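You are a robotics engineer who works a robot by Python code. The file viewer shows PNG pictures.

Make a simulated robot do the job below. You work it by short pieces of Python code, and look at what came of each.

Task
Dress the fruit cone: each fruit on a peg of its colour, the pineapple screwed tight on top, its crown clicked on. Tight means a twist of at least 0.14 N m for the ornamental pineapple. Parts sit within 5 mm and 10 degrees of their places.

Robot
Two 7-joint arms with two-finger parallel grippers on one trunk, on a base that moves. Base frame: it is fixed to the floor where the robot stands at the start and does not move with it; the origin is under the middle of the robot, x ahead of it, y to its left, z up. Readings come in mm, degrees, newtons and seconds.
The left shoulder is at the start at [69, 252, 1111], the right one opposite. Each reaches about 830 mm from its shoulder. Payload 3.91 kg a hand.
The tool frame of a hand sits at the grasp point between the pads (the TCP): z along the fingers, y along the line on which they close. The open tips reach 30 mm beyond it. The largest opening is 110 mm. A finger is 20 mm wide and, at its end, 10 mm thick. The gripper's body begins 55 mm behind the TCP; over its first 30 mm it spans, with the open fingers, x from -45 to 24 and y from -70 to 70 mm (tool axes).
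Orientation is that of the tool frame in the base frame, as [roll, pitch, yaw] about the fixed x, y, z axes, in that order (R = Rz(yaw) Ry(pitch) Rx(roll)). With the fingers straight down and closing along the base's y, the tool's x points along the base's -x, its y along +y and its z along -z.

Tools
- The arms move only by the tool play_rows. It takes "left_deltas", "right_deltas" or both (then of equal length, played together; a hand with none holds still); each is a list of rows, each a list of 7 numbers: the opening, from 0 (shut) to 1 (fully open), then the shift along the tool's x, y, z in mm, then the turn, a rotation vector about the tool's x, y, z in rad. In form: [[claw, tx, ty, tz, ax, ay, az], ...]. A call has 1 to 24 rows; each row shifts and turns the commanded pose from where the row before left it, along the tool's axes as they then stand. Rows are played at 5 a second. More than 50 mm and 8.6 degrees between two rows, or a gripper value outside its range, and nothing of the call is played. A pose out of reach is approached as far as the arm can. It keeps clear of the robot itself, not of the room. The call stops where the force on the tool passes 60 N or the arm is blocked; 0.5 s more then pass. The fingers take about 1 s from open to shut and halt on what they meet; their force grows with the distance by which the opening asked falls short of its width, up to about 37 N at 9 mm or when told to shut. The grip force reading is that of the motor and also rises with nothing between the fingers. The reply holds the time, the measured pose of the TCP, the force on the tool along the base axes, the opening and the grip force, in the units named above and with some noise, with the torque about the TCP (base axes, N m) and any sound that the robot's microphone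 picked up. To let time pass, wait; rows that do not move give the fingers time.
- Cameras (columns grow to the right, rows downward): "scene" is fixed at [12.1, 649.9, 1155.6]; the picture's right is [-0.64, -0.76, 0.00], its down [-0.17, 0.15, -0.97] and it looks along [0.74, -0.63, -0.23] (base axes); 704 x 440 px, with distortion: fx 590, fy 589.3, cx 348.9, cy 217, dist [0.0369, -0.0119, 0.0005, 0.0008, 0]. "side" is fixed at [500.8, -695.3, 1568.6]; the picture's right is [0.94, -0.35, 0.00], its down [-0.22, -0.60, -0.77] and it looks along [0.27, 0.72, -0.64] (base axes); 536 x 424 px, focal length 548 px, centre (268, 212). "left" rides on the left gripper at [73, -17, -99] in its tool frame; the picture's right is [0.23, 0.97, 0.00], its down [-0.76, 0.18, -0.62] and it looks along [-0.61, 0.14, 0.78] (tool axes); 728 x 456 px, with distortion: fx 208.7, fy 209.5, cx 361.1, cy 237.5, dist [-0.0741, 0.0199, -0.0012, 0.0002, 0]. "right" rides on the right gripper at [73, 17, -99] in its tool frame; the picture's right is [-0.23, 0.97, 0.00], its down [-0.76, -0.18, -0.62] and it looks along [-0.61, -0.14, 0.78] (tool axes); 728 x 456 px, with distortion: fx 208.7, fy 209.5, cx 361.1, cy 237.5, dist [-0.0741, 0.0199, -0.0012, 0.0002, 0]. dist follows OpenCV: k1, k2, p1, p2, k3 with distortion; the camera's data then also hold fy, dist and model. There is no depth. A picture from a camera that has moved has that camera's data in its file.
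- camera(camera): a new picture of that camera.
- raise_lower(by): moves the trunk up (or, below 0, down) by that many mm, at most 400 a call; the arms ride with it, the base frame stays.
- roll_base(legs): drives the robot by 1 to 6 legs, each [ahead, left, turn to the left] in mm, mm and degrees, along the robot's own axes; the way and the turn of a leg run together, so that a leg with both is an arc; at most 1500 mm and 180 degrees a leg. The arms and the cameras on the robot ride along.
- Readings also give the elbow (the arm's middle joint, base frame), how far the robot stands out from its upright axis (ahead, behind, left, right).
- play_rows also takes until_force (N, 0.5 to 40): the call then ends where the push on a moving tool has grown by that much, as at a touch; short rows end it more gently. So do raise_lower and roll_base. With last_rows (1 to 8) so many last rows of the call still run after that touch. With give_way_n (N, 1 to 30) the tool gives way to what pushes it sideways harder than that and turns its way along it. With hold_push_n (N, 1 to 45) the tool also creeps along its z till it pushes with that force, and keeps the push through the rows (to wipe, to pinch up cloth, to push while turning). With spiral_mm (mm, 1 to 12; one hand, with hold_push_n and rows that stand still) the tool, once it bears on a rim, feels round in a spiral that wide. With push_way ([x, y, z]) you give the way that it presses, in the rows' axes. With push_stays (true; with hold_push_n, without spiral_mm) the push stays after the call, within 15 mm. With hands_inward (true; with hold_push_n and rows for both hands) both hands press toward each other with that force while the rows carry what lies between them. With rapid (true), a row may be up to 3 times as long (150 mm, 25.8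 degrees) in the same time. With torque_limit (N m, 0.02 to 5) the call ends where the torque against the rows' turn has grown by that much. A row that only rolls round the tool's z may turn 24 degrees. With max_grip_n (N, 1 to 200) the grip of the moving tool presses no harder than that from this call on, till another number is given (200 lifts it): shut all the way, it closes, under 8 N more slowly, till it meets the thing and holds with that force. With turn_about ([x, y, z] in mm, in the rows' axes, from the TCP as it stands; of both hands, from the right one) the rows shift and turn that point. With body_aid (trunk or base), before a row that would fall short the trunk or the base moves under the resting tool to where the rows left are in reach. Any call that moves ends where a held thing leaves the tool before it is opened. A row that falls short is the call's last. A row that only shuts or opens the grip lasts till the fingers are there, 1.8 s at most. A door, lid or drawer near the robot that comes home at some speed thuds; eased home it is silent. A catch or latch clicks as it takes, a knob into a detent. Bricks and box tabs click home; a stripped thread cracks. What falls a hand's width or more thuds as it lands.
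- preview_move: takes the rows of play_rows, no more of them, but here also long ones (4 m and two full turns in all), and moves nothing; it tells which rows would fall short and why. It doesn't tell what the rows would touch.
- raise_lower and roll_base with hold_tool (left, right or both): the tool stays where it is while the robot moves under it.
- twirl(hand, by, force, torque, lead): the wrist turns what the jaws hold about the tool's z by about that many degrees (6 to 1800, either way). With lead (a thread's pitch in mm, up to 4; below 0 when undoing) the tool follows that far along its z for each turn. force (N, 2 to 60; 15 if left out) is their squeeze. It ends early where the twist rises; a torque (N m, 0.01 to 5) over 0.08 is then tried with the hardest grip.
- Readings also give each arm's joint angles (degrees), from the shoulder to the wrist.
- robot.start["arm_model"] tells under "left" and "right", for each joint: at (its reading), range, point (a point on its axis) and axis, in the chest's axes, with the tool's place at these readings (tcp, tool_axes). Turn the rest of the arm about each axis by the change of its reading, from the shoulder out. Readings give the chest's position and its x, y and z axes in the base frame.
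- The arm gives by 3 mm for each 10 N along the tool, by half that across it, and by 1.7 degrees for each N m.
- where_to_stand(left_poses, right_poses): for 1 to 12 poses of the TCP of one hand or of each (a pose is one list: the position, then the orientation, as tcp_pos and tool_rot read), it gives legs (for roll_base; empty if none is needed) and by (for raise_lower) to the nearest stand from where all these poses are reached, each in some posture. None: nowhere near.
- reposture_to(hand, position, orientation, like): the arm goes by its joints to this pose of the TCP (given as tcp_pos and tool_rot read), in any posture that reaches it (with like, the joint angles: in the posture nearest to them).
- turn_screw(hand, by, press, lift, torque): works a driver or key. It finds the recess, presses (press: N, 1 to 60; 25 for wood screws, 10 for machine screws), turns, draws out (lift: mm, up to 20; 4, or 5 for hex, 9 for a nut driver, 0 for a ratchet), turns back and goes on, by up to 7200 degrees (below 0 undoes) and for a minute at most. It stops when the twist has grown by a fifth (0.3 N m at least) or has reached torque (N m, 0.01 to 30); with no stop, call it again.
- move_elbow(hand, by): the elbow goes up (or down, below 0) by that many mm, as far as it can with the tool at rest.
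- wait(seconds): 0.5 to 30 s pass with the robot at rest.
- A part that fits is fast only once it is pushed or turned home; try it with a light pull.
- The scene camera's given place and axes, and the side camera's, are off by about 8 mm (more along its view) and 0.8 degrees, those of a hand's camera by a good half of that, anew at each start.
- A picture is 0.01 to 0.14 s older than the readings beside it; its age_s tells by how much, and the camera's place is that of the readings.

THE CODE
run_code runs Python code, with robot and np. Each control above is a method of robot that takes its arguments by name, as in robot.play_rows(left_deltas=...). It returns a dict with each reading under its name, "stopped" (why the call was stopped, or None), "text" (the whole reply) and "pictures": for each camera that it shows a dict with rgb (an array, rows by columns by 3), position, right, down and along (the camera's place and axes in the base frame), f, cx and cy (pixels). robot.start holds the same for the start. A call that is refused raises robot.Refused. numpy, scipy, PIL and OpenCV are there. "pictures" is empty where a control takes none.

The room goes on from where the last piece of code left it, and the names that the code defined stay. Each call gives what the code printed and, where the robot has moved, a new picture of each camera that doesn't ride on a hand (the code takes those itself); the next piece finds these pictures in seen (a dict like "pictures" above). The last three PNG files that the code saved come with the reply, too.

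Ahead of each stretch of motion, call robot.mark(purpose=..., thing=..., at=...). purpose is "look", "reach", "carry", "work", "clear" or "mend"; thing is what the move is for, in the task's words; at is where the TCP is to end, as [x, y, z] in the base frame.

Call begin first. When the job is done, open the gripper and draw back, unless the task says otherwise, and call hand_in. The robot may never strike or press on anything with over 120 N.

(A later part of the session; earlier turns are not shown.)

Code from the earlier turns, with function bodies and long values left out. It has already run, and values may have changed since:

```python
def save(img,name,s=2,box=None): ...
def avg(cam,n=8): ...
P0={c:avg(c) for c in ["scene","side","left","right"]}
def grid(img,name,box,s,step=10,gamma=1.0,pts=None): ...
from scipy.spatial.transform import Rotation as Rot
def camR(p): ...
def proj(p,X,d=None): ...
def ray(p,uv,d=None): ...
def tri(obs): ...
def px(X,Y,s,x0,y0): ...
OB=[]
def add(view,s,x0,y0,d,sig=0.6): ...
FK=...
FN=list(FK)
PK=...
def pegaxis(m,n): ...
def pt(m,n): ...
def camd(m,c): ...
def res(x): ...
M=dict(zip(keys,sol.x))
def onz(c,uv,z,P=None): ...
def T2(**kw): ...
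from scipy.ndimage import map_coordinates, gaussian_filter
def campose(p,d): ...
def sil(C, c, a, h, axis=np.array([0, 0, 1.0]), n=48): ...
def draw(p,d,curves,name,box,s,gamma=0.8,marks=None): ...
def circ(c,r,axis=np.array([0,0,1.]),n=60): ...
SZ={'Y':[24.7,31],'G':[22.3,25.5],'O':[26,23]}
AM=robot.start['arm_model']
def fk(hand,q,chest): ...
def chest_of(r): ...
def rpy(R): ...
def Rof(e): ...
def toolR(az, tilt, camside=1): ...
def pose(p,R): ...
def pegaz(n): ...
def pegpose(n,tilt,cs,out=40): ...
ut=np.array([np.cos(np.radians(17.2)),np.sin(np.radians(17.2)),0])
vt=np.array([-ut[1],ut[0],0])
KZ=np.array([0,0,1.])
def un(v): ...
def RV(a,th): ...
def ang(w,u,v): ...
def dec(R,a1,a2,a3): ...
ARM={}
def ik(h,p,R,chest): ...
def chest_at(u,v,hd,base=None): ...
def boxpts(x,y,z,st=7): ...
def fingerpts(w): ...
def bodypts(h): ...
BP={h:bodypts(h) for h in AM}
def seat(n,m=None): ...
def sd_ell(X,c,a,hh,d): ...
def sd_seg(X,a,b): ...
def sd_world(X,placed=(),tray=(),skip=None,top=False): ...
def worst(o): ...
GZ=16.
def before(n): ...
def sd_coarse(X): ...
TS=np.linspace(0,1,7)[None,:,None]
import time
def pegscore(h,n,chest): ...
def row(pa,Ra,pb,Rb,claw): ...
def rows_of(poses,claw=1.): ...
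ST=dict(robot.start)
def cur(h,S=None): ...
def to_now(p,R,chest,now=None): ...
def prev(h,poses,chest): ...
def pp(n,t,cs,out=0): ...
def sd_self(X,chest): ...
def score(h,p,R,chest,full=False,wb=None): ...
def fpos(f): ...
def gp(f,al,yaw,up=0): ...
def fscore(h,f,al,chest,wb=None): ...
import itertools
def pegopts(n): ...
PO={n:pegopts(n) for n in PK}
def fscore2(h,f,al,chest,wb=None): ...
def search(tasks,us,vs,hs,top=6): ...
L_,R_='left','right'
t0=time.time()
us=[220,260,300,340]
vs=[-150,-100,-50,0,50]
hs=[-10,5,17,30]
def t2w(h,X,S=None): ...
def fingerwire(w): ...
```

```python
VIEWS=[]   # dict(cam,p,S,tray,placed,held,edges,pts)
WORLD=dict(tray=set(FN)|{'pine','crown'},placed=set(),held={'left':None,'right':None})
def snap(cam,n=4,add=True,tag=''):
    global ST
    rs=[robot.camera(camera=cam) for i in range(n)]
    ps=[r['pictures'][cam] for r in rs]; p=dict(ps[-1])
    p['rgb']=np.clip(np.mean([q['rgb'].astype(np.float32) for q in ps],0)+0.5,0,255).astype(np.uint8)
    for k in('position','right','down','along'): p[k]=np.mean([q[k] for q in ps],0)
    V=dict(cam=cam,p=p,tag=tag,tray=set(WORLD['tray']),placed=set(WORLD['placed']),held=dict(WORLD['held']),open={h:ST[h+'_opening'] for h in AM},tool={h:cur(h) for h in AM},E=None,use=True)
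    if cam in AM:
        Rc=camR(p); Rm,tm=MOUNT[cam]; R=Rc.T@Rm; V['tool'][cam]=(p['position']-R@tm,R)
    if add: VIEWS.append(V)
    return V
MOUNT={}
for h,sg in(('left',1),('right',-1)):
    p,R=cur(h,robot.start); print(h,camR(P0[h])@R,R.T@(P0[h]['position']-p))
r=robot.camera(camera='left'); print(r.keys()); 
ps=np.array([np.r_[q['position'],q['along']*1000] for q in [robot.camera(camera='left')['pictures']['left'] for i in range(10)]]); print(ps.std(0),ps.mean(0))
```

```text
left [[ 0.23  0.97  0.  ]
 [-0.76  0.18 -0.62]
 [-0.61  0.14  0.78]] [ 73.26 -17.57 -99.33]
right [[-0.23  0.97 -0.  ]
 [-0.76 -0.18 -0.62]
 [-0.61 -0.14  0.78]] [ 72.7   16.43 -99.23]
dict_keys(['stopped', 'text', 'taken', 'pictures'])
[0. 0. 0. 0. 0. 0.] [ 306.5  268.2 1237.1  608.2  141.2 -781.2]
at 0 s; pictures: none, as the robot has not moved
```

```python
def mk_mount(sg):
    al=un([-0.60815,0.1414*sg,0.78115]); rt=un([0.22755*sg,0.9738,0]); rt=un(rt-al*(al@rt)); return np.array([rt,np.cross(al,rt),al]),np.array([73.,-17.*sg,-99.25])
MOUNT={'left':mk_mount(1),'right':mk_mount(-1)}
VIEWS.clear()
for c in ['scene','side','left','right']: snap(c,8,tag='start')
VIEWS[0]['pts']=[];
for V in VIEWS: V['pts']=[(n,uv,s) for v,n,uv,s in OB if v==V['cam']]
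VIEWS[2]['tips']=[((10,-55,30),px(478,126,5,190,150)),((-10,-55,30),px(478,262,5,190,150)),((10,55,30),px(1263,293,5,190,150)),((-10,55,30),px(1210,395,5,190,150))]
VIEWS[3]['tips']=[((10,-55,30),px(492,326,5,190,150)),((-10,-55,30),px(545,420,5,190,150)),((10,55,30),px(1274,161,5,190,150)),((-10,55,30),px(1275,283,5,190,150))]
M.update(aY=24.7,hY=31.,aG=22.3,hG=25.5,aO=26.,hO=23.,rp=2.8,rc=8.5,zt=M['zs']-12,rt=27.,zb=M['zs']-198,rb=78.,Le=M['L']+1,tz=30.,tx=10.,ty=0.)
def basis(a):
    e1=un(np.cross(a,[0.3,0.5,0.8])); return e1,np.cross(a,e1)
def contours(m,V,C):
    """points X, a tangent T, an owner and a kind for each outline point; the same count for any m"""
    X=[];T=[];own=[]
    def put(x,t,o): X.append(x);T.append(t);own.extend([o]*len(x))
    for f in FN:
        if f in V['tray']:
            k=FK[f]; x,uz=sil(C,pt(m,f),m['a'+k],m['h'+k],n=40); put(x,np.roll(x,-1,0)-np.roll(x,1,0),f)
    ax=np.array([m['cx'],m['cy'],0.])
    for z,r,nm in((m['zt'],m['rt'],'top'),(m['zb'],m['rb'],'bot')):
        x=circ(ax+KZ*z,r,n=48); put(x,np.roll(x,-1,0)-np.roll(x,1,0),nm)
    k=(m['rb']-m['rt'])/(m['zt']-m['zb']); za=m['zt']+m['rt']/k; v=C-ax; rho=np.hypot(v[0],v[1]); a0=np.arctan2(v[1],v[0]); da=np.arccos(np.clip(k*(za-C[2])/rho,-1,1))
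    for s in(1,-1):
        u=np.array([np.cos(a0+s*da),np.sin(a0+s*da),0]); z=np.linspace(m['zb']+5,m['zt']-3,24)[:,None]
        put(ax+KZ*z+u*k*(za-z),np.tile(u*k-KZ,(24,1)),'side')
    for n in PK:
        if n in V['placed']: continue
        c,d=pegaxis(m,n); w=un(np.cross(d,C-c)); t=np.linspace(5,22,5)[:,None]
        for s in(1,-1): put(c+d*t+s*w*m['rp'],np.tile(d,(5,1)),n+'s')
        x=circ(c,m['rc'],d,14); put(x,np.roll(x,-1,0)-np.roll(x,1,0),n+'c')
        put((c+d*m['Le'])[None],w[None],n+'e')
    return np.vstack(X),np.vstack(T),np.array(own)
def hit_box(C,X,lo,hi):
    d=X-C; d=np.where(np.abs(d)<1e-9,1e-9,d); t1=(np.array(lo)-C)/d; t2=(np.array(hi)-C)/d
    tn=np.minimum(t1,t2).max(1); tf=np.maximum(t1,t2).min(1); return (tn<tf)&(tf>0)&(tn<1)
def hit_ell(C,X,c,a,h,axis):
    Si=np.eye(3)/a+(1/h-1/a)*np.outer(axis,axis); o=Si@(C-c); d=(X-C)@Si
    t=np.clip(-(d@o)/(d*d).sum(1),0,1); return np.linalg.norm(o+t[:,None]*d,axis=1)<1
def hand_occ(V,C,X,held=True):
    occ=np.zeros(len(X),bool)
    for h in AM:
        p,R=V['tool'][h]; c=R.T@(C-p); x=(X-p)@R; w=V['open'][h]/2
        occ|=hit_box(c,x,(-13,w-2,-56),(13,w+20,33))|hit_box(c,x,(-13,-w-20,-56),(13,-w+2,33))|hit_box(c,x,(-47,-74,-90),(25.5,74,-52))|hit_box(c,x,(-20,w-6,-56),(20,w+25,-42))|hit_box(c,x,(-20,-w-25,-56),(20,-w+6,-42))
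        if h!=V['cam']: occ|=hit_box(c,x,(-65,-75,-260),(110,75,-75))
        else: occ|=hit_box(c,x,(-65,-72,-260),(33,72,-80))
        H=V['held'][h]
        if H is not None and held: occ|=hit_ell(c,x,H['c'],H['a']+3,H['h']+5,H['ax'])
    return occ
def visible(m,V,C,X,T,own):
    occ=hand_occ(V,C,X)
    for f in FN:
        if f in V['tray']:
            k=FK[f]; occ|=hit_ell(C,X,pt(m,f),m['a'+k]+2,m['h'+k]+4,KZ)&(own!=f)
            i=own==f; occ[i]|=np.abs((X[i,2]-m['z'+k])/m['h'+k])>0.82
    for f in('pine','crown'):
        if f in V['tray']: occ|=hit_ell(C,X,fpos(f),35,50,KZ)
    for n in PK:
        c,d=pegaxis(m,n)
        if n in V['placed']: occ|=hit_ell(C,X,seat(n,m),SZ[PK[n]][0]+3,SZ[PK[n]][1]+4,d)
        else:
            mine=np.array([o[:2]==n for o in own])
            occ|=hit_ell(C,X,c+d*14,5,17,d)&((~mine)|(own==n+'c')); occ|=hit_ell(C,X,c-d*3,10,8,d)&~mine
            sn=np.linalg.norm(np.cross(d,un(C-c))); pxmm=V['p']['f']/np.linalg.norm(C-c)
            if sn<0.45: occ|=(own==n+'s')|(own==n+'e')
            if pxmm*m['rp']<1.3: occ|=(own==n+'s')|(own==n+'e')
            if d@un(C-c)<0.15: occ|=(own==n+'c')
            if abs(d@un(C-c))>0.5: occ|=(own==n+'e')
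    dirs=un(C-X); k=(m['rb']-m['rt'])/(m['zt']-m['zb']); mg=np.where(np.isin(own,['side','top','bot']),-1.0,1.0)
    for t in np.arange(3,260,4.):
        Y=X+dirs*t; r=np.hypot(Y[:,0]-m['cx'],Y[:,1]-m['cy'])
        occ|=(r<m['rt']+k*(m['zt']-Y[:,2])+mg)&(Y[:,2]<m['zt'])&(Y[:,2]>m['zb'])&(t<np.linalg.norm(C-X,axis=1))
    return ~occ
def search_edges(img,uv,nr,k,minc=5.):
    t=np.arange(-k-1,k+1.01,0.25); tg=np.stack([-nr[:,1],nr[:,0]],1); prof=0
    for s in(-0.7,0,0.7):
        q=uv[:,None]+nr[:,None]*t[None,:,None]+s*tg[:,None]
        prof=prof+np.stack([map_coordinates(img[...,c],[q[...,1],q[...,0]],order=1,mode='nearest') for c in range(3)],-1)/3
    g=np.linalg.norm(prof[:,6:]-prof[:,:-6],axis=-1)/1.5; tt=t[3:-3]
    pk=(g[:,1:-1]>=g[:,:-2])&(g[:,1:-1]>g[:,2:]); sc=np.where(pk,g[:,1:-1]*np.exp(-0.5*(tt[1:-1]/k)**2),0)
    i=sc.argmax(1)+1; j=np.arange(len(uv)); a,b,c=g[j,i-1],g[j,i],g[j,i+1]
    off=tt[i]+0.25*np.clip(0.5*(a-c)/np.minimum(a-2*b+c,-1e-6),-1,1)
    return off,(sc.max(1)>0)&(b>minc)
def vcam(m,V):
    d=camd(m,V['cam']); return d+V.get('dd',0)
def find_edges(m,V,k):
    p=V['p']; d=vcam(m,V); C,R=campose(p,d); X,T,own=contours(m,V,C)
    ok=visible(m,V,C,X,T,own); Y=(X-C)@R.T; ok&=(Y[:,2]>20)&(np.hypot(Y[:,0],Y[:,1])<1.9*Y[:,2])
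    uv=proj(p,X,d); tg=un(proj(p,X+0.1*un(T),d)-uv+1e-12); nr=np.stack([tg[:,1],-tg[:,0]],1)
    H,W=p['rgb'].shape[:2]; ok&=(uv[:,0]>4)&(uv[:,0]<W-5)&(uv[:,1]>4)&(uv[:,1]<H-5)
    idx=np.where(ok)[0]
    if 'img' not in V: V['img']=gaussian_filter(p['rgb'].astype(np.float32),(0.5,0.5,0))
    if len(idx)==0: V['E']=None; return
    off,good=search_edges(V['img'],uv[idx],nr[idx],k); idx=idx[good]
    V['E']=dict(idx=idx,uv=uv[idx]+nr[idx]*off[good,None],nr=nr[idx],own=own[idx])
def vres(m,V):
    d=vcam(m,V); r=[]
    if V['E'] is not None:
        E=V['E']; C,R=campose(V['p'],d); X=contours(m,V,C)[0][E['idx']]
        r.append(((proj(V['p'],X,d)-E['uv'])*E['nr']).sum(1)/0.8)
    if V.get('pts'):
        X=np.array([pt(m,n) for n,uv,s in V['pts']]); r.append(((proj(V['p'],X,d)-np.array([o[1] for o in V['pts']]))/np.array([o[2] for o in V['pts']])[:,None]).ravel())
    if V.get('tips'):
        p,R=V['tool'][V['cam']]; X=np.array([(np.sign(x[0])*m['tx'],x[1]+np.sign(x[1])*m['ty'],m['tz']) for x,uv in V['tips']])@R.T+p
        r.append((proj(V['p'],X,d)-np.array([uv for x,uv in V['tips']])).ravel()/0.7)
    return np.concatenate(r) if r else np.zeros(0)
PRI={f'{c}{i}':(0,(np.array([6,6,10,.6,.6,.6]) if c in('scene','side') else np.array([2.5,2.5,4,.35,.35,.35]))[i]) for c in P0 for i in range(6)}
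PRI.update(tz=(30,0.7),tx=(10,0.5),ty=(0,0.5))
def bundle(keys,views,ks=(2.5,1.5),its=2,verbose=True):
    global SD
    for k in ks:
        for V in views: find_edges(M,V,k)
        for it in range(its):
            A=np.zeros((len(keys),)*2); b=np.zeros(len(keys))
            for V in views:
                r0=vres(M,V); J=np.zeros((len(r0),len(keys)))
                if len(r0)==0: continue
                for j,key in enumerate(keys):
                    if key[:-1] in P0 and key[:-1]!=V['cam']: continue
                    if key[:2] in FK and key[:2] not in V['tray']: continue
                    m=dict(M); m[key]+=0.01; J[:,j]=(vres(m,V)-r0)/0.01
                w=1/(1+(r0/1.0)**2); A+=J.T@(J*w[:,None]); b+=J.T@(w*r0); V['rms']=np.median(np.abs(r0))*1.48*0.8
            for j,key in enumerate(keys):
                mu,sg=PRI.get(key,(M[key],30.)); A[j,j]+=1/sg**2; b[j]+=(M[key]-mu)/sg**2
            dx=-np.linalg.solve(A,b)
            for j,key in enumerate(keys): M[key]+=dx[j]
    SD=dict(zip(keys,np.sqrt(np.diag(np.linalg.inv(A)))))
    for k in 'YGO': SZ[k]=[M['a'+k],M['h'+k]]
    if verbose:
        print(' '.join(f'{k}={M[k]:.2f}({SD[k]:.2f})' for k in keys if k[:2] not in FK))
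        print([(V['cam'],V['tag'],0 if V['E'] is None else len(V['E']['idx']),round(V.get('rms',0),2)) for V in views])
def show(V,name,box=None,s=3,extra=(),gamma=0.75):
    d=vcam(M,V); C,R=campose(V['p'],d); X,T,own=contours(M,V,C); ok=visible(M,V,C,X,T,own)&((X-C)@R[2]>20)
    H,W=V['p']['rgb'].shape[:2]
    return draw(V['p'],d,[X[ok]]+list(extra),name,box or (0,0,W,H),s,gamma,None if V['E'] is None else V['E']['uv'])
t0=time.time()
bundle(list(M),VIEWS); print(time.time()-t0)
for f in FN: print(f,pt(M,f),np.round([pt(M,f)@ut,pt(M,f)@vt],1))
show(VIEWS[3],'a.png',(310,90,620,300),5);
```

```text
cx=671.79(1.73) cy=-127.16(0.85) phi=-117.39(0.14) zs=1013.35(1.79) el=44.69(0.41) L=27.56(0.26) rB=78.70(0.30) zB=839.08(2.09) rM=61.92(0.27) zM=899.96(1.94) rT=45.13(0.25) zT=960.91(1.80) zY=834.51(2.08) zG=830.13(2.11) zO=827.83(2.14) scene0=7.34(1.87) scene1=12.36(1.91) scene2=-8.03(1.86) scene3=-0.15(0.07) scene4=0.65(0.13) scene5=0.97(0.06) side0=-0.16(2.58) side1=-0.19(1.51) side2=11.37(2.37) side3=-0.19(0.06) side4=0.71(0.10) side5=0.27(0.09) left0=-3.00(0.43) left1=0.94(0.64) left2=1.23(1.29) left3=-0.23(0.12) left4=0.15(0.12) left5=0.07(0.09) right0=-2.29(0.51) right1=-2.37(0.60) right2=-1.69(1.38) right3=-0.11(0.12) right4=-0.09(0.11) right5=-0.32(0.10) aY=24.36(0.12) hY=30.92(0.26) aG=22.11(0.15) hG=26.09(0.37) aO=25.90(0.15) hO=23.35(0.27) rp=2.58(0.10) rc=7.76(0.09) zt=1002.56(1.71) rt=25.89(0.18) zb=814.01(2.17) rb=77.63(0.32) Le=27.82(0.44) tz=29.75(0.67) tx=9.51(0.23) ty=0.25(0.43)
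[('scene', 'start', 778, np.float64(0.31)), ('side', 'start', 1005, np.float64(0.24)), ('left', 'start', 318, np.float64(0.27)), ('right', 'start', 467, np.float64(0.3))]
14.899298906326294
a0 [551.25 106.94 834.51] [558.2 -60.9]
a1 [632.07 131.87 834.51] [642.8 -60.9]
a2 [713.37 156.86 834.51] [727.9 -61.1]
a3 [794.43 181.65 830.13] [812.6 -61.4]
a4 [875.71 206.58 834.51] [897.6 -61.6]
a5 [956.13 230.98 827.83] [981.7 -62.1]
b0 [524.79 192.76 834.51] [558.3  29. ]
b1 [605.9  217.62 834.51] [643.2  28.7]
b2 [687.11 242.66 830.13] [728.1  28.6]
b3 [767.97 267.67 834.51] [812.8  28.6]
b4 [849.08 292.46 827.83] [897.6  28.3]
b5 [929.81 316.92 827.83] [981.9  27.8]
c0 [498.17 278.66 830.13] [558.3 118.9]
c1 [579.38 303.59 834.51] [643.2 118.7]
c2 [660.47 328.56 827.83] [728.1 118.6]
c3 [741.58 353.39 827.83] [812.9 118.3]
c4 [822.58 378.34 827.83] [897.7 118.2]
c5 [903.61 402.71 830.13] [982.3 117.5]
at 0 s; pictures: a.png
```

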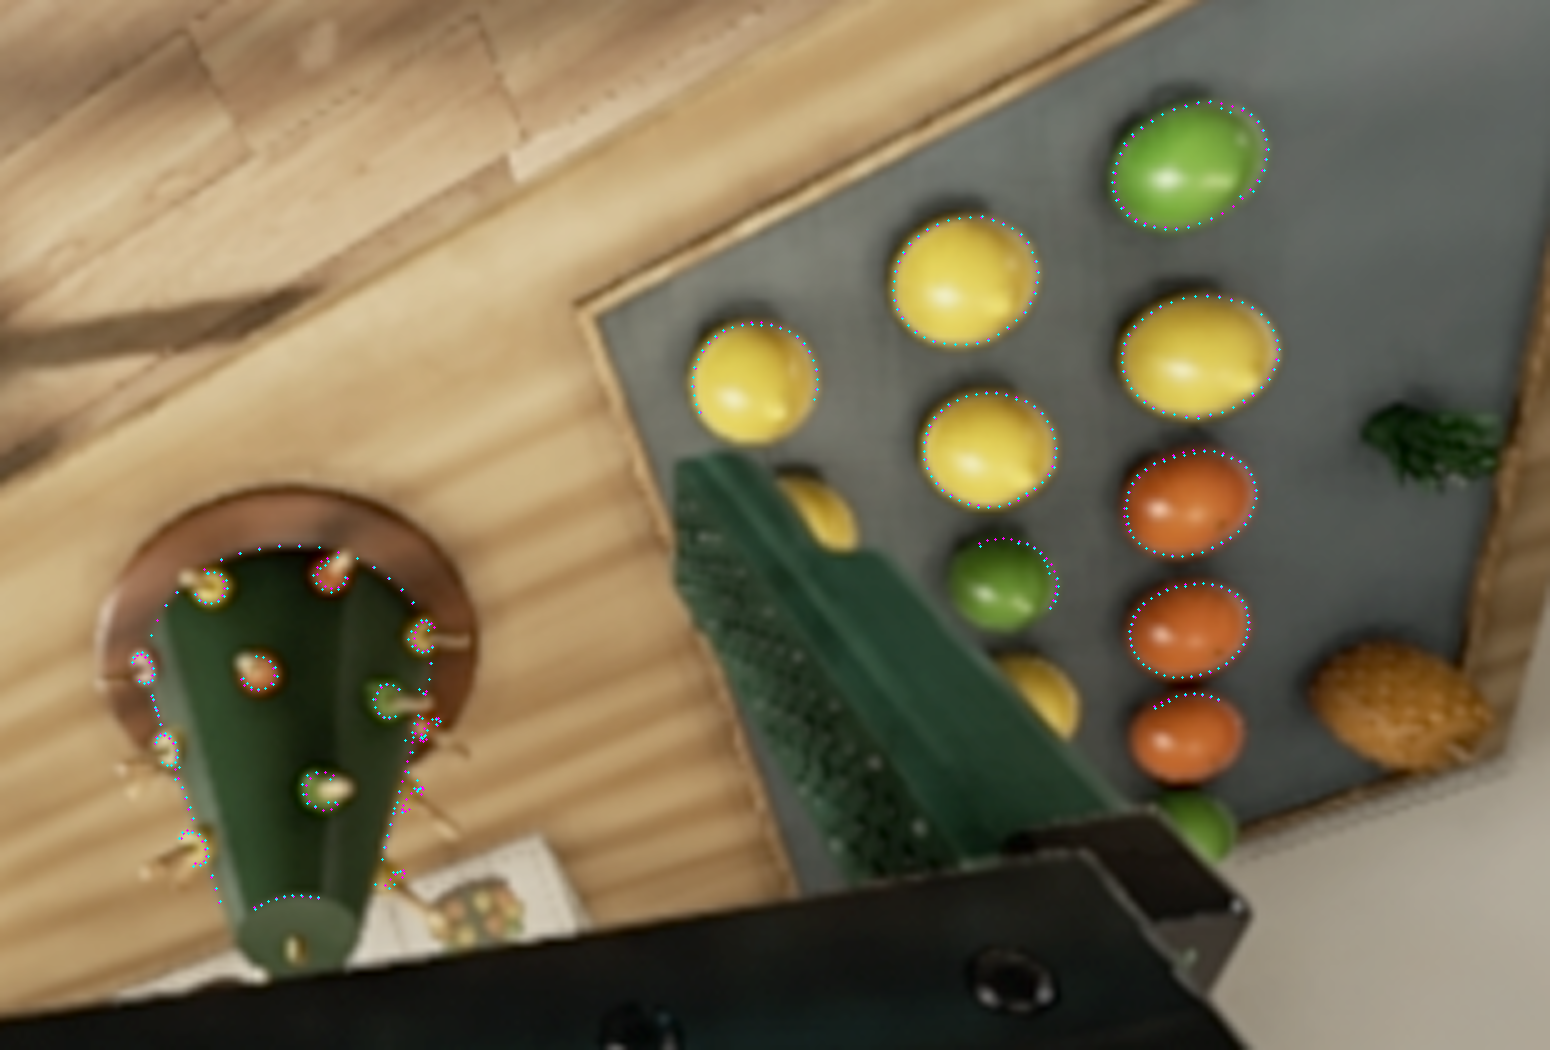

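```python
ZT=800.
STANDS={'S0':(0,0,0),'S1':(150,40,10),'F':(300,-50,17),'N2':(80,80,-5)}
def lst(st,h,n):
    ch=chest_at(*STANDS[st]) if isinstance(st,str) else chest_at(*st)
    for t,cs in PO[n]:
        o=[]
        for wb in(1,-1):
            s,r=score(h,*pp(n,t,cs),ch,True,wb); s2=score(h,*pp(n,t,cs,50),ch,False,wb)
            if r is not None and min(s,s2)>5: o.append(f"wb{wb}: {s:.0f}/{s2:.0f} {r['q'][r['i']].round()}")
        if o: print(st,h,n,t,cs,' | '.join(o))
for st,h,ns in [('S0',R_,['B7','B0','B6','B1']),('S0',L_,['B6','B5']),('S1',R_,['B0','B1']),('S1',L_,['B6','B5']),('F',R_,['B2','B3','M2','M1','T1']),('F',L_,['B4','B5','M3','M4','T2']),('N2',R_,['M5','M0','M1','T0','T3','T1']),('N2',L_,['T3','M5','M4'])]:
    for n in ns: lst(st,h,n)
```

```text
/17 [ 140.   75. -106.  116.  128.  -94.  -94.]
F right T1 45 1 wb1: 21/14 [ 146.   73. -120.  109.  -40.   94.   78.] | wb-1: 21/14 [ 146.   73. -120.  109.  140.  -94. -103.]
F left B4 32 -1 wb1: 15/19 [106.  -8. -89.  76. -78.  70. -55.] | wb-1: 15/19 [106.  -8. -89.  76. 102. -70. 125.]
F left B4 45 -1 wb1: 19/22 [105.  -4. -91.  74. -63.  63. -67.] | wb-1: 19/22 [105.  -4. -91.  74. 117. -63. 113.]
F left B4 20 1 wb1: 11/15 [109. -12. -90.  77. -85.  76. 132.] | wb-1: 11/15 [109. -12. -90.  77.  95. -76. -48.]
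F left B4 32 1 wb1: 15/19 [106.  -8. -89.  76. -78.  70. 125.] | wb-1: 15/19 [106.  -8. -89.  76. 102. -70. -55.]
F left B4 45 1 wb1: 19/22 [105.  -4. -91.  74. -63.  63. 113.] | wb-1: 19/22 [105.  -4. -91.  74. 117. -63. -67.]
F left B5 32 -1 wb1: 25/22 [ 102.    2.  -90.  114. -119.   67.   23.] | wb-1: 23/22 [ 116.    1. -101.  114.   66.  -53. -149.]
F left B5 45 -1 wb1: 25/18 [  96.    9.  -90.  119. -129.   55.   23.] | wb-1: 25/18 [ 111.    7. -103.  119.   51.  -43. -143.]
F left B5 20 1 wb1: 18/21 [ 115.   -5.  -97.  108. -104.   67. -154.] | wb-1: 19/24 [106.  -4. -90. 108.  70. -76.  23.]
F left B5 32 1 wb1: 23/22 [ 116.    1. -101.  114. -114.   53. -149.] | wb-1: 25/22 [102.   2. -90. 114.  61. -67.  23.]
F left B5 45 1 wb1: 25/18 [ 111.    7. -103.  119. -129.   43. -143.] | wb-1: 25/18 [ 96.   9. -90. 119.  51. -55.  23.]
F left M3 22 -1 wb1: 11/15 [118. -12. -88.  78. -76.  76. -46.] | wb-1: 11/15 [118. -12. -88.  78. 104. -76. 134.]
F left M3 35 -1 wb1: 15/19 [117.  -8. -91.  78. -64.  66. -55.] | wb-1: 15/19 [117.  -8. -91.  78. 116. -66. 125.]
F left M3 45 -1 wb1: 18/22 [113.  -5. -91.  78. -57.  63. -62.] | wb-1: 18/22 [113.  -5. -91.  78. 123. -63. 118.]
F left M3 20 1 wb1: 10/14 [118. -13. -88.  77. -77.  77. 135.] | wb-1: 10/14 [118. -13. -88.  77. 103. -77. -45.]
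F left M3 32 1 wb1: 15/18 [118.  -8. -92.  78. -65.  68. 127.] | wb-1: 15/18 [118.  -8. -92.  78. 115. -68. -53.]
F left M3 45 1 wb1: 18/22 [113.  -5. -91.  78. -57.  63. 118.] | wb-1: 18/22 [113.  -5. -91.  78. 123. -63. -62.]
F left M4 22 -1 wb1: 13/18 [ 121.  -10.  -91.  110. -105.   73.   48.] | wb-1: 13/18 [ 121.  -10.  -91.  110.   75.  -73. -132.]
F left M4 35 -1 wb1: 18/18 [ 111.   -5.  -90.  119. -123.   72.   52.] | wb-1: 18/18 [ 111.   -5.  -90.  119.   57.  -72. -128.]
F left M4 45 -1 wb1: 20/12 [  96.   -1.  -85.  124. -139.   75.   47.] | wb-1: 20/12 [  96.   -1.  -85.  124.   41.  -75. -133.]
F left M4 20 1 wb1: 12/17 [ 121.  -11.  -91.  108. -103.   74. -133.] | wb-1: 12/17 [121. -11. -91. 108.  77. -74.  47.]
F left M4 32 1 wb1: 17/20 [ 112.   -6.  -89.  117. -120.   73. -129.] | wb-1: 17/20 [112.  -6. -89. 117.  60. -73.  51.]
F left M4 45 1 wb1: 20/12 [  96.   -1.  -85.  124. -139.   75. -133.] | wb-1: 20/12 [ 96.  -1. -85. 124.  41. -75.  47.]
F left T2 22 -1 wb1: 9/13 [130. -14. -90.  76. -63.  74. -47.] | wb-1: 9/13 [130. -14. -90.  76. 117. -74. 133.]
F left T2 35 -1 wb1: 14/17 [125.  -9. -90.  78. -56.  67. -53.] | wb-1: 14/17 [125.  -9. -90.  78. 124. -67. 127.]
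F left T2 45 -1 wb1: 17/20 [121.  -6. -90.  78. -50.  63. -59.] | wb-1: 17/20 [121.  -6. -90.  78. 130. -63. 121.]
F left T2 20 1 wb1: 8/12 [131. -15. -91.  76. -64.  75. 134.] | wb-1: 8/12 [131. -15. -91.  76. 116. -75. -46.]
F left T2 32 1 wb1: 13/16 [126. -10. -90.  77. -58.  69. 129.] | wb-1: 13/16 [126. -10. -90.  77. 122. -69. -51.]
F left T2 45 1 wb1: 17/20 [121.  -6. -90.  78. -50.  63. 121.] | wb-1: 17/20 [121.  -6. -90.  78. 130. -63. -59.]
N2 right M5 22 -1 wb1: 27/27 [ 108.   43.  -77.  109. -114.   86.   57.] | wb-1: 27/27 [ 108.   43.  -77.  109.   66.  -86. -123.]
N2 right M5 35 -1 wb1: 26/18 [ 106.   47.  -80.  118. -128.   79.   64.] | wb-1: 26/18 [ 106.   47.  -80.  118.   52.  -79. -116.]
N2 right M5 45 -1 wb1: 20/12 [ 105.   50.  -83.  124. -142.   74.   71.] | wb-1: 20/12 [ 105.   50.  -83.  124.   38.  -74. -109.]
N2 right M5 20 1 wb1: 27/28 [ 108.   42.  -77.  108. -112.   87. -124.] | wb-1: 27/28 [108.  42. -77. 108.  68. -87.  56.]
N2 right M5 32 1 wb1: 27/20 [ 107.   46.  -79.  117. -125.   80. -118.] | wb-1: 27/20 [107.  46. -79. 117.  55. -80.  62.]
N2 right M5 45 1 wb1: 20/12 [ 105.   50.  -83.  124. -142.   74. -109.] | wb-1: 20/12 [105.  50. -83. 124.  38. -74.  71.]
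N2 right M0 22 -1 wb1: 31/41 [103.  46. -64.  85. -91.  84. -32.] | wb-1: 29/30 [ 136.   46. -116.   85.  117.  -59.  143.]
N2 right M0 35 -1 wb1: 53/49 [116.  54. -89.  87. -70.  60. -40.] | wb-1: 37/37 [ 129.   53. -108.   87.  121.  -53.  135.]
N2 right M0 45 -1 wb1: 56/54 [112.  57. -87.  88. -62.  53. -49.] | wb-1: 41/41 [112.  57. -87.  88. 118. -53. 131.]
N2 right M0 20 1 wb1: 28/29 [ 136.   45. -116.   84.  -64.   61.  144.] | wb-1: 31/41 [ 131.   46. -108.   84.  111.  -65.  -34.]
N2 right M0 32 1 wb1: 34/36 [ 130.   52. -108.   87.  -62.   55.  138.] | wb-1: 49/47 [117.  53. -89.  87. 108. -63. -38.]
N2 right M0 45 1 wb1: 43/44 [119.  57. -98.  88. -56.  49. 129.] | wb-1: 54/49 [ 98.  55. -66.  88. 108. -61. -45.]
N2 right T0 22 -1 wb1: 39/35 [131.  45. -98.  82. -70.  73. -32.] | wb-1: 28/28 [ 141.   43. -115.   82.  120.  -65.  144.]
N2 right T0 35 -1 wb1: 47/44 [123.  51. -89.  86. -68.  65. -36.] | wb-1: 33/32 [ 135.   50. -108.   86.  123.  -58.  139.]
N2 right T0 45 -1 wb1: 54/48 [112.  55. -78.  88. -66.  61. -41.] | wb-1: 38/38 [126.  55. -98.  88. 125. -53. 134.]
N2 right T0 20 1 wb1: 27/27 [ 141.   42. -114.   82.  -61.   67.  145.] | wb-1: 39/35 [131.  44. -98.  82. 109. -74. -32.]
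N2 right T0 32 1 wb1: 31/30 [ 136.   49. -107.   85.  -59.   60.  141.] | wb-1: 46/42 [124.  50. -89.  85. 110. -68. -35.]
N2 right T0 45 1 wb1: 38/39 [126.  55. -98.  88. -55.  53. 134.] | wb-1: 50/48 [112.  55. -78.  88. 114. -61. -41.]
N2 right T3 22 -1 wb1: 32/28 [ 137.   29. -104.   99.  -97.   83.   92.] | wb-1: 32/28 [ 137.   29. -104.   99.   83.  -83.  -88.]
N2 right T3 35 -1 wb1: 31/27 [ 138.   29. -107.  107. -111.   84.  102.] | wb-1: 31/27 [ 138.   29. -107.  107.   69.  -84.  -78.]
N2 right T3 45 -1 wb1: 28/23 [ 142.   26. -115.  112. -119.   83.  112.] | wb-1: 28/23 [ 142.   26. -115.  112.   61.  -83.  -68.]
N2 right T3 20 1 wb1: 32/28 [ 137.   29. -104.   97.  -95.   83.  -90.] | wb-1: 32/28 [ 137.   29. -104.   97.   85.  -83.   90.]
N2 right T3 32 1 wb1: 31/27 [ 138.   29. -106.  105. -108.   84.  -80.] | wb-1: 31/27 [ 138.   29. -106.  105.   72.  -84.  100.]
N2 right T3 45 1 wb1: 28/23 [ 142.   26. -115.  112. -119.   83.  -68.] | wb-1: 28/23 [ 142.   26. -115.  112.   61.  -83.  112.]
N2 left T3 22 -1 wb1: 13/17 [ 125.  -10.  -88.   63. -102.   80.   51.] | wb-1: 13/17 [ 125.  -10.  -88.   63.   78.  -80. -129.]
N2 left T3 35 -1 wb1: 19/22 [ 123.   -4.  -88.   77. -117.   75.   63.] | wb-1: 19/22 [ 123.   -4.  -88.   77.   63.  -75. -117.]
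N2 left T3 45 -1 wb1: 21/24 [ 121.   -2.  -89.   86. -130.   73.   71.] | wb-1: 21/24 [ 121.   -2.  -89.   86.   50.  -73. -109.]
N2 left T3 20 1 wb1: 12/17 [ 128.  -11.  -92.   60.  -95.   78. -130.] | wb-1: 12/17 [128. -11. -92.  60.  85. -78.  50.]
N2 left T3 32 1 wb1: 17/21 [ 124.   -6.  -88.   74. -113.   76. -119.] | wb-1: 17/21 [124.  -6. -88.  74.  67. -76.  61.]
N2 left T3 45 1 wb1: 21/24 [ 121.   -2.  -89.   86. -130.   73. -109.] | wb-1: 21/24 [121.  -2. -89.  86.  50. -73.  71.]
N2 left M4 22 -1 wb1: 24/30 [119.   1. -90.  69. -96.  69.  17.] | wb-1: 10/14 [ 122.    1.  -95.   69.   88.  -65. -162.]
N2 left M4 35 -1 wb1: 31/37 [ 116.    8.  -91.   82. -107.   56.   26.] | wb-1: 21/24 [ 131.    6. -111.   82.   88.  -40. -151.]
N2 left M4 45 -1 wb1: 36/42 [ 113.   13.  -91.   89. -118.   48.   33.] | wb-1: 33/36 [ 126.   11. -107.   89.   68.  -36. -139.]
N2 left M4 20 1 wb1: 8/13 [ 122.   -1.  -95.   67.  -90.   67. -164.] | wb-1: 22/29 [119.  -1. -90.  67.  85. -71.  16.]
N2 left M4 32 1 wb1: 18/21 [ 128.    5. -106.   79.  -92.   47. -154.] | wb-1: 30/36 [117.   7. -90.  79.  76. -59.  24.]
N2 left M4 45 1 wb1: 33/36 [ 126.   11. -107.   89. -112.   36. -139.] | wb-1: 36/42 [113.  13. -91.  89.  62. -48.  33.]
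at 0 s; pictures: none, as the robot has not moved
```

```python
WB={R_:1,L_:-1}
def lst(st,h,n):
    ch=chest_at(*STANDS[st]) if isinstance(st,str) else chest_at(*st)
    o=[]
    for t,cs in PO[n]:
        s,r=score(h,*pp(n,t,cs),ch,True,WB[h]); s2=score(h,*pp(n,t,cs,50),ch,False,WB[h])
        if r is not None and min(s,s2)>10: o.append(f"({t},{cs}) {s:.0f}/{s2:.0f} {r['q'][r['i']].round().astype(int)}")
    print(st,h,n,' | '.join(o))
for st,h,ns in [('S0',R_,['B7','B0','B6','B1']),('S0',L_,['B6','B5']),('S1',R_,['B0','B1']),('S1',L_,['B6','B5']),('F',R_,['B2','B3','M2','M1','T1'])]:
    for n in ns: lst(st,h,n)
ch=chest_of(ST)
for f in['a0','a1','b0']:
    for al in(-10,0,15):
        print(f,al,[(y,round(score(R_,*gp(f,al,y),ch,wb=1)),round(score(R_,*gp(f,al,y,70),ch,wb=1))) for y in (130,160,190,220)])
```

```text
S0 right B7 (32,-1) 34/25 [ 102   43  -82  110 -128   70   52] | (45,-1) 19/18 [ 114   47 -103  117 -145   55   73] | (20,1) 27/33 [ 104   38  -80  102 -115   79 -135] | (32,1) 34/25 [ 102   43  -82  110 -128   70 -127] | (45,1) 19/18 [ 114   47 -103  117 -145   55 -107]
S0 right B0 (32,-1) 44/56 [ 95  44 -67  83 -92  66 -30] | (45,-1) 47/55 [ 113   50 -100   85  -61   38  -46] | (20,1) 23/23 [ 131   36 -123   79  -63   50  149] | (32,1) 29/29 [ 127   43 -117   83  -61   42  143] | (45,1) 38/38 [ 119   49 -109   85  -54   35  130]
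S0 right B6 (32,-1) 34/32 [ 124   15 -111   93 -117   81  112] | (45,-1) 28/28 [ 127   10 -119   97 -126   84  124] | (20,1) 23/35 [ 132   13 -119   88  -96   69  -76] | (32,1) 34/32 [ 124   15 -111   93 -117   81  -68] | (45,1) 28/28 [ 127   10 -119   97 -126   84  -56]
S0 right B1 
S0 left B6 (32,-1) 29/34 [ 106    6  -88   84   52  -69 -125] | (45,-1) 33/37 [ 103   10  -89   92   34  -65 -116] | (20,1) 23/29 [102   0 -77  72  57 -82  41] | (32,1) 29/34 [106   6 -88  84  52 -69  55] | (45,1) 33/37 [103  10 -89  92  34 -65  64]
S0 left B5 (32,-1) 25/24 [ 125    9 -117   64  126  -41  147] | (45,-1) 32/30 [ 120   16 -111   70  127  -31  140] | (20,1) 21/33 [ 125    2 -117   54  122  -55  -29] | (32,1) 31/42 [ 98  10 -65  64  76 -69 -26] | (45,1) 39/48 [ 99  17 -75  70  90 -51 -30]
S1 right B0 (20,1) 14/17 [  39   66   -6  119 -102   87  158]
S1 right B1 (32,-1) 38/33 [115  67 -98  80 -57  77 -91] | (45,-1) 35/29 [ 115   65 -103   71  -40   80 -103] | (20,1) 27/33 [ 131   65 -117   88  -63   71   96] | (32,1) 38/33 [115  67 -98  80 -57  77  89] | (45,1) 35/29 [ 115   65 -103   71  -40   80   77]
S1 left B6 (45,-1) 10/12 [  96  -13  -91   93   26  -78 -109] | (45,1) 10/12 [ 96 -13 -91  93  26 -78  71]
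S1 left B5 (45,-1) 14/11 [ 137   -9 -131   85  149   -7  145] | (20,1) 13/20 [112 -10 -91  69  85 -67  -3] | (32,1) 20/27 [109  -3 -91  78  81 -56  -1] | (45,1) 27/33 [105   4 -90  85  76 -42  -1]
F right B2 (32,-1) 31/27 [ 118   73 -104  108  -63   84 -105] | (45,-1) 28/23 [ 121   69 -111   99  -50   87 -115] | (20,1) 23/28 [ 129   75 -113  117  -73   79   83] | (32,1) 31/27 [ 118   73 -104  108  -63   84   75] | (45,1) 28/23 [ 121   69 -111   99  -50   87   65]
F right B3 (32,-1) 21/21 [ 135   44 -125  101  -59   87 -135] | (20,1) 15/27 [ 141   48 -129  111  -66   76   50]
F right M2 (22,-1) 26/22 [ 144   59 -121  116  -63   85 -117] | (35,-1) 21/18 [ 136   56 -117  106  -54   94 -122] | (45,-1) 18/13 [ 137   52 -123   99  -45   97 -128] | (20,1) 26/24 [ 136   62 -111  117  -67   89   66] | (32,1) 23/20 [ 138   57 -118  108  -56   92   59] | (45,1) 18/13 [ 137   52 -123   99  -45   97   52]
F right M1 
F right T1 (22,-1) 22/15 [ 146   75 -109  122  -59   92  -89] | (35,-1) 20/16 [ 138   75 -105  115  -50   95  -95] | (45,-1) 21/14 [ 146   73 -120  109  -40   94 -102] | (20,1) 20/16 [ 147   75 -109  124  -60   92   92] | (32,1) 21/17 [ 140   75 -106  116  -52   94   86] | (45,1) 21/14 [ 146   73 -120  109  -40   94   78]
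a0 -10 [(130, 13, 14), (160, 6, 8), (190, -99, 2), (220, -99, -99)]
a0 0 [(130, 10, 11), (160, 10, 11), (190, 10, 11), (220, 10, 11)]
a0 15 [(130, 6, 6), (160, 12, 13), (190, 18, 18), (220, 21, 22)]
a1 -10 [(130, -99, -99), (160, -99, -99), (190, -99, -99), (220, -99, -99)]
a1 0 [(130, -99, -99), (160, -99, -99), (190, -99, -99), (220, -99, -99)]
a1 15 [(130, -99, -99), (160, -99, -99), (190, -99, 1), (220, 2, 4)]
b0 -10 [(130, -99, -99), (160, -99, -99), (190, -99, -99), (220, -99, -99)]
b0 0 [(130, -99, -99), (160, -99, -99), (190, -99, -99), (220, -99, -99)]
b0 15 [(130, -99, -99), (160, -99, -99), (190, 2, 2), (220, 7, 7)]
at 0 s; pictures: none, as the robot has not moved
```

```python
import os; print(os.cpu_count())
def alpha(t,cs): return (45-t)*(-cs)
def pegtab(h,n,ch):
    o={}
    for t,cs in PO[n]:
        s=score(h,*pp(n,t,cs),ch,wb=WB[h])
        if s>5: s=min(s,score(h,*pp(n,t,cs,50),ch,wb=WB[h]))
        o[(t,cs)]=s
    return o
def ftab(h,f,ch):
    S=ch[0]+ch[1]@ARM[h]['S']; v=S-fpos(f); az=np.degrees(np.arctan2(v[1],v[0])); o={}
    for al in([0,13,23,-13] if f in FK else [0]):
        b=-99
        for dy in([0] if al>=0 else [90,-90]): b=max(b,score(h,*gp(f,al,az+dy,20),ch,wb=WB[h]))
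        o[al]=b
    return o
TAB={}
GR=list(itertools.product([0,50,100,150,200,250,300,340],[-150,-100,-50,0,50,100],[-15,0,15,30]))
t0=time.time()
for st in GR:
    ch=chest_at(*st); TAB[st]={}
    for h in AM:
        for n in PK: TAB[st][h,n]=pegtab(h,n,ch)
        for f in FN+['pine','crown']: TAB[st][h,f]=ftab(h,f,ch)
        TAB[st][h,'top']={0:max(min(score(h,np.array([M['cx'],M['cy'],z]),toolR(y,0,1),ch,wb=WB[h]) for z in(1050,1150)) for y in(150,200,250))}
print(time.time()-t0)
```

```text
2
316.41131567955017
at 0 s; pictures: none, as the robot has not moved
```

```python
from scipy.optimize import milp, LinearConstraint, Bounds
from scipy.sparse import lil_matrix
from functools import lru_cache
import random
def nal(a): return min([0,13,23,-13],key=lambda b:abs(b-a)) if a>-20 else None
@lru_cache(None)
def pair(si,sj,h,n,f):
    b=(-99,None)
    for (t,cs),s in TAB[sj][h,n].items():
        a=nal(alpha(t,cs))
        if a is None or s<=b[0]: continue
        s=min(s,TAB[si][h,f][a])
        if s>b[0]: b=(s,(t,cs))
    return b
PN=list(PK)
def solve(seq,th,full=False):
    K=len(seq); var=[]
    for j in range(K):
        for i in(j,j-1):
            if i<0: continue
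            for h in AM:
                for n in PN:
                    if max(TAB[seq[j]][h,n].values())<th-8: continue
                    for f in FN:
                        if FK[f]==PK[n]:
                            s,o=pair(seq[i],seq[j],h,n,f)
                            if s>=th-8: var.append((n,f,h,i,j,s,o))
                s=min(TAB[seq[i]][h,'pine'][0],TAB[seq[j]][h,'top'][0])
                if j==K-1 and s>=th-8: var.append(('top','pine',h,i,j,s,None))
    nv=len(var)
    if nv==0: return -1e9
    N=nv+2*K  # b1[j], b2[j]: the ring boundaries lie at stand j
    rows=[];lo=[];hi=[]
    def con(d,l,u): rows.append(d);lo.append(l);hi.append(u)
    for n in PN+['top']: con({k:1 for k,v in enumerate(var) if v[0]==n},0,1)
    for f in FN: con({k:1 for k,v in enumerate(var) if v[1]==f},0,1)
    for j in range(1,K):
        for h in AM: con({k:1 for k,v in enumerate(var) if v[2]==h and v[4]==j and v[3]==j-1},0,1)
    con({nv+j:1 for j in range(K)},1,1); con({nv+K+j:1 for j in range(K)},1,1)
    for n in PN:
        for j in range(K):
            d={k:1 for k,v in enumerate(var) if v[0]==n and v[4]==j}
            if not d: continue
            if n[0]=='B': con({**d,**{nv+i:-1 for i in range(j,K)}},-9,0)
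            if n[0]=='M': con({**d,**{nv+i:-1 for i in range(j+1)}},-9,0); con({**d,**{nv+K+i:-1 for i in range(j,K)}},-9,0)
            if n[0]=='T': con({**d,**{nv+K+i:-1 for i in range(j+1)}},-9,0)
    A=lil_matrix((len(rows),N))
    for r,d in enumerate(rows):
        for k,v in d.items(): A[r,k]=v
    c=np.zeros(N); c[:nv]=[-(100-max(0,th-v[5])*6+0.05*min(v[5],35)) for v in var]
    r=milp(c,constraints=LinearConstraint(A.tocsr(),lo,hi),integrality=np.ones(N),bounds=Bounds(0,1),options=dict(time_limit=2))
    if r.x is None: return -1e9
    if full: return -r.fun,sorted([v for k,v in enumerate(var) if r.x[k]>0.5],key=lambda v:(v[4],'BMTt'.index(v[0][0]),v[3]))
    return -r.fun
AXS=[[0,50,100,150,200,250,300,340],[-150,-100,-50,0,50,100],[-15,0,15,30]]
def anneal(seq,T,th=22):
    t0=time.time(); seq=list(seq); f=solve(seq,th); best=(f,list(seq)); seen_={}
    while time.time()-t0<T:
        s=list(seq); j=random.randrange(1,len(s)); st=list(s[j])
        for a in range(3):
            if random.random()<0.55: st[a]=AXS[a][int(np.clip(AXS[a].index(st[a])+random.choice([-1,1,-1,1,-2,2]),0,len(AXS[a])-1))]
        s[j]=tuple(st); key=tuple(s)
        if key not in seen_: seen_[key]=solve(s,th)
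        g=seen_[key]
        if g>f-(-np.log(random.random()))*15*(1-(time.time()-t0)/T): seq,f=s,g
        if f>best[0]: best=(f,list(seq))
    return best
for init in ([(0,0,0),(300,0,15),(100,50,0),(250,50,0)],[(0,0,0),(300,0,15),(100,50,0),(300,-50,15),(200,50,0)]):
    b=anneal(init,120); print(b)
    for v in solve(b[1],22,True)[1]: print('   ',v[:5],round(v[5]),v[6])
```

```text
(1674.1958462669495, [(0, 0, 0), (340, -50, 15), (200, 100, 0), (100, -50, -15)])
    ('B5', 'c1', 'left', 0, 0) 37 (45, 1)
    ('B6', 'c2', 'left', 0, 0) 29 (32, -1)
    ('B7', 'a0', 'right', 0, 0) 20 (32, -1)
    ('B4', 'c4', 'left', 1, 1) 23 (45, 1)
    ('B2', 'a5', 'right', 1, 1) 24 (32, -1)
    ('B3', 'a4', 'right', 1, 1) 24 (32, -1)
    ('B0', 'b4', 'right', 1, 2) 20 (32, -1)
    ('B1', 'b0', 'right', 2, 2) 28 (32, 1)
    ('M0', 'b1', 'right', 2, 2) 31 (22, -1)
    ('M1', 'c0', 'right', 2, 2) 22 (22, -1)
    ('M3', 'a2', 'left', 3, 3) 38 (32, 1)
    ('M4', 'b2', 'left', 3, 3) 24 (22, -1)
    ('M5', 'c3', 'left', 3, 3) 29 (32, 1)
    ('T0', 'a1', 'right', 2, 3) 32 (45, -1)
    ('T2', 'b3', 'left', 3, 3) 35 (32, 1)
    ('T3', 'a3', 'left', 3, 3) 27 (22, -1)
    ('top', 'pine', 'left', 2, 3) 18 None
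(1766.146557290825, [(0, 0, 0), (340, -50, 15), (50, -50, 15), (250, 0, 15), (100, -50, -15)])
    ('B5', 'c1', 'left', 0, 0) 37 (45, 1)
    ('B7', 'a0', 'right', 0, 0) 20 (32, -1)
    ('B4', 'b5', 'left', 1, 1) 22 (45, -1)
    ('B2', 'a5', 'right', 1, 1) 24 (32, -1)
    ('B3', 'a4', 'right', 1, 1) 24 (32, -1)
    ('B6', 'c4', 'left', 1, 2) 23 (45, -1)
    ('B0', 'b4', 'right', 1, 2) 20 (32, -1)
    ('B1', 'a1', 'right', 2, 2) 26 (32, -1)
    ('M4', 'c0', 'left', 2, 2) 29 (45, 1)
    ('M0', 'b0', 'right', 2, 2) 28 (22, -1)
    ('M1', 'b2', 'right', 3, 3) 24 (35, -1)
    ('M2', 'c2', 'right', 3, 3) 21 (22, -1)
    ('M3', 'a2', 'left', 4, 4) 38 (32, 1)
    ('M5', 'c3', 'left', 4, 4) 29 (32, 1)
    ('T0', 'b1', 'right', 3, 4) 29 (35, -1)
    ('T2', 'b3', 'left', 4, 4) 35 (32, 1)
    ('T3', 'a3', 'left', 4, 4) 27 (22, -1)
    ('top', 'pine', 'left', 3, 4) 18 None
at 0 s; pictures: none, as the robot has not moved
```

```python
for init,T in (([(0,0,0),(340,-50,15),(150,50,0),(300,-50,15),(150,0,-15)],150),([(0,0,0),(340,-50,15),(150,50,0),(300,-50,15),(100,0,0),(250,0,-15)],200)):
    b=anneal(init,T); print(b)
    for v in solve(b[1],22,True)[1]: print('   ',v[:5],round(v[5]),v[6])
```

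```text
(1795.505629362933, [(0, 0, 0), (340, -50, 15), (200, 100, 0), (250, -50, -15), (0, -150, -15)])
    ('B5', 'c1', 'left', 0, 0) 37 (45, 1)
    ('B6', 'c2', 'left', 0, 0) 29 (32, -1)
    ('B7', 'a0', 'right', 0, 0) 20 (32, -1)
    ('B4', 'c3', 'left', 1, 1) 23 (45, 1)
    ('B2', 'a5', 'right', 1, 1) 24 (32, -1)
    ('B3', 'b3', 'right', 1, 1) 24 (32, -1)
    ('B0', 'b4', 'right', 1, 2) 20 (32, -1)
    ('B1', 'b0', 'right', 2, 2) 28 (32, 1)
    ('M4', 'c5', 'left', 1, 2) 22 (45, -1)
    ('M0', 'b1', 'right', 2, 2) 31 (22, -1)
    ('M1', 'b2', 'right', 2, 2) 23 (22, -1)
    ('M2', 'b5', 'left', 3, 3) 16 (22, -1)
    ('M3', 'a4', 'left', 3, 3) 37 (32, 1)
    ('M5', 'c4', 'left', 3, 3) 16 (22, -1)
    ('T2', 'a2', 'left', 2, 3) 36 (32, 1)
    ('T1', 'c0', 'right', 2, 3) 22 (22, -1)
    ('T0', 'a1', 'left', 4, 4) 22 (22, -1)
    ('T3', 'a3', 'left', 4, 4) 25 (22, -1)
    ('top', 'pine', 'left', 3, 4) 17 None
(1852.3250234068732, [(0, 0, 0), (340, -50, 15), (50, -50, 15), (150, -100, 30), (150, 0, -15), (250, -150, -15)])
    ('B5', 'c1', 'left', 0, 0) 37 (45, 1)
    ('B7', 'a0', 'right', 0, 0) 20 (32, -1)
    ('B4', 'c4', 'left', 1, 1) 23 (45, 1)
    ('B2', 'a5', 'right', 1, 1) 24 (32, -1)
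    ('B3', 'a4', 'right', 1, 1) 24 (32, -1)
    ('B6', 'c3', 'left', 1, 2) 23 (45, -1)
    ('B0', 'b4', 'right', 1, 2) 20 (32, -1)
    ('B1', 'a1', 'right', 2, 2) 26 (32, -1)
    ('M4', 'c0', 'left', 2, 2) 29 (45, 1)
    ('M0', 'b0', 'right', 2, 2) 28 (22, -1)
    ('M1', 'b2', 'right', 3, 3) 22 (45, -1)
    ('M2', 'c2', 'right', 3, 3) 22 (22, -1)
    ('M3', 'b3', 'left', 4, 4) 42 (35, -1)
    ('M5', 'b5', 'left', 4, 4) 22 (22, -1)
    ('T0', 'b1', 'right', 3, 4) 34 (35, -1)
    ('T2', 'a2', 'left', 4, 4) 38 (32, 1)
    ('T3', 'a3', 'left', 4, 4) 30 (22, -1)
    ('T1', 'c5', 'left', 5, 5) 21 (22, -1)
    ('top', 'pine', 'left', 4, 5) 15 None
at 0 s; pictures: none, as the robot has not moved
```

```python
def mix(a,b,t):
    return a[0]+(b[0]-a[0])*t, a[1]@Rot.from_rotvec(Rot.from_matrix(a[1].T@b[1]).as_rotvec()*t).as_matrix()
def pdist(a,b): return np.linalg.norm(b[0]-a[0]), np.degrees(np.linalg.norm(Rot.from_matrix(a[1].T@b[1]).as_rotvec()))
def dense(W,bl=0.5):
    """polyline of poses with rounded corners"""
    out=[W[0]]; a=W[0]
    for i in range(1,len(W)):
        if i<len(W)-1:
            b_=bl[i-1] if isinstance(bl,(list,tuple)) else bl
            fi,fo=b_ if isinstance(b_,tuple) else (b_,b_)
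            s=mix(W[i],W[i-1],fi); e=mix(W[i],W[i+1],fo)
            out+=[mix(a,s,t) for t in np.linspace(0,1,13)[1:]]
            out+=[mix(mix(s,W[i],t),mix(W[i],e,t),t) for t in np.linspace(0,1,21)[1:]]; a=e
        else: out+=[mix(a,W[i],t) for t in np.linspace(0,1,21)[1:]]
    return out
def timed(Dn,v=44.,w=7.8,n=None,ramp=2.0):
    c=np.array([max(d[0]/v,d[1]/w)+1e-9 for d in (pdist(a,b) for a,b in zip(Dn[:-1],Dn[1:]))]); s=np.r_[0,np.cumsum(c)]; Lg=s[-1]
    if n is None: n=int(np.ceil(Lg+ramp)) if Lg>ramp else max(2,int(np.ceil(2*np.sqrt(Lg*ramp))))
    r=min(max(ramp,n-Lg),n/2); t=np.linspace(0,n,400); sp=np.minimum(1,np.minimum(t,n-t)/r); S=np.r_[0,np.cumsum((sp[1:]+sp[:-1])/2)]; S*=Lg/S[-1]
    out=[Dn[0]]
    for k in range(1,n+1):
        x=np.interp(k,t,S); i=min(np.searchsorted(s,x,'right')-1,len(c)-1); out.append(mix(Dn[i],Dn[i+1],min(1,(x-s[i])/c[i])))
    return out
def fruitpts(H):
    e1,e2=basis(H['ax']); o=[]
    for th in np.linspace(-np.pi/2,np.pi/2,13):
        t=np.linspace(0,2*np.pi,20,endpoint=False)[:,None]; o.append(H['c']+H['ax']*H['h']*np.sin(th)+H['a']*np.cos(th)*(np.cos(t)*e1+np.sin(t)*e2))
    return np.vstack(o)
def clearance(h,poses,opens,skip=None,other=None):
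    H=WORLD['held'][h]; w={'finger':(None,999),'body':(None,999),'held':(None,999),'other':(None,999)}
    o=L_ if h==R_ else R_
    opens=np.broadcast_to(opens,len(poses))
    for i,((p,R),op) in enumerate(zip(poses,opens)):
        sets=[('finger',fingerpts(op)),('body',BP[h])]+([('held',fruitpts(H))] if H is not None else [])
        for nm,X in sets:
            Y=X@R.T+p; sd=sd_world(Y,WORLD['placed'],WORLD['tray'],skip=skip if nm=='held' else None,top=WORLD.get('top',False))
            k,d=worst(sd)
            if d<w[nm][1]: w[nm]=(f'{k}@{i}',d)
        po,Ro=other[i] if other is not None else cur(o); Y=BP[h][::5]@R.T+p; Z=np.vstack([BP[o][::5],fingerpts(70)[::9]])@Ro.T+po
        d=np.linalg.norm(Y[:,None]-Z[None],axis=-1).min()
        if d<w['other'][1]: w['other']=(i,round(d))
    return w
def track(h,poses,chest=None):
    chest=chest or chest_of(ST); return [int(score(h,p,R,chest,wb=WB[h])) for p,R in poses]
LOG=[]
def upd(r,quiet=False):
    global ST
    if 'left_tcp_pos' in r: ST={**ST,**r}
    LOG.append({k:v for k,v in r.items() if k!='pictures'})
    known=set(robot.start)
    ex={k:v for k,v in r.items() if k not in known and k!='pictures'}
    if not quiet: print('t',r.get('time'),'stopped:',r['stopped'],ex if ex else '')
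    return r
def rep(h): print(' ',h,ST[h+'_tcp_pos'],ST[h+'_tool_rot'],'F',ST[h+'_contact_force'],'T',ST[h+'_wrist_torque'],'open',ST[h+'_opening'],ST[h+'_grip_force'],'q',ST[h+'_joint angles'],'E',ST[h+'_elbow'])
CLAW={L_:1.,R_:1.}
def mkrows(poses,claws):
    claws=np.broadcast_to(claws,len(poses)-1)
    return [row(*a,*b,c) for a,b,c in zip(poses[:-1],poses[1:],claws)]
def check(h,poses,claws,skip=None,other=None,pv=True):
    claws=np.broadcast_to(claws,len(poses)-1); H=WORLD['held'][h]
    op=np.r_[ST[h+'_opening'],claws*110] if H is None else 2*H['a']
    print(h,len(poses)-1,'rows; clearance',clearance(h,poses,op,skip,other)); print('  margins',track(h,poses))
    if pv:
        rows=mkrows(poses,claws)
        if len(rows)>24: rows=mkrows(poses[::2]+([poses[-1]] if len(poses)%2==0 else []),0.5)
        t=robot.preview_move(**{h+'_deltas':rows})['text']; print('  preview:',t); return t.startswith('every')
def play(plans,**kw):
    """plans: {hand:(poses,claws)}"""
    rows={h:mkrows(*pl) for h,pl in plans.items()}; n=max(len(r) for r in rows.values())
    for h in rows: rows[h]+=[[rows[h][-1][0],0,0,0,0,0,0]]*(n-len(rows[h])); CLAW[h]=rows[h][-1][0]
    k=int(np.ceil(n/24)); sz=int(np.ceil(n/k))
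    for i in range(0,n,sz):
        r=upd(robot.play_rows(**{h+'_deltas':rows[h][i:i+sz] for h in rows},**kw))
        if r['stopped']: break
    for h in plans:
        rep(h); print('   off target',np.round(cur(h)[0]-plans[h][0][-1][0],1),round(pdist(cur(h),plans[h][0][-1])[1],2))
    return r
def ramp_claw(h,c,n,a=0.0,b=0.7): 
    return CLAW[h]+(c-CLAW[h])*np.clip((np.arange(1,n+1)/n-a)/(b-a),0,1)
g=gp('a0',0,198); pre=(g[0]+KZ*85,g[1])
PS=timed(dense([cur(R_),(pre[0]+[-15,-20,70],pre[1]),pre]))
cl=ramp_claw(R_,68/110,len(PS)-1)
check(R_,PS,cl); check(R_,[cur(R_),pre,g],68/110)
```

```text
right 10 rows; clearance {'finger': ('a0@10', 46.3), 'body': ('a0@10', 123.1), 'held': (None, 999), 'other': (7, 105)}
  margins [12, 12, 15, 18, 22, 25, 23, 18, 14, 11, 11]
  preview: every row is in reach
right 2 rows; clearance {'finger': ('a0@2', 9.7), 'body': ('a0@2', 38.2), 'held': (None, 999), 'other': (1, 109)}
  margins [12, 11, 10]
  preview: every row is in reach
at 0 s; pictures: scene, side
```

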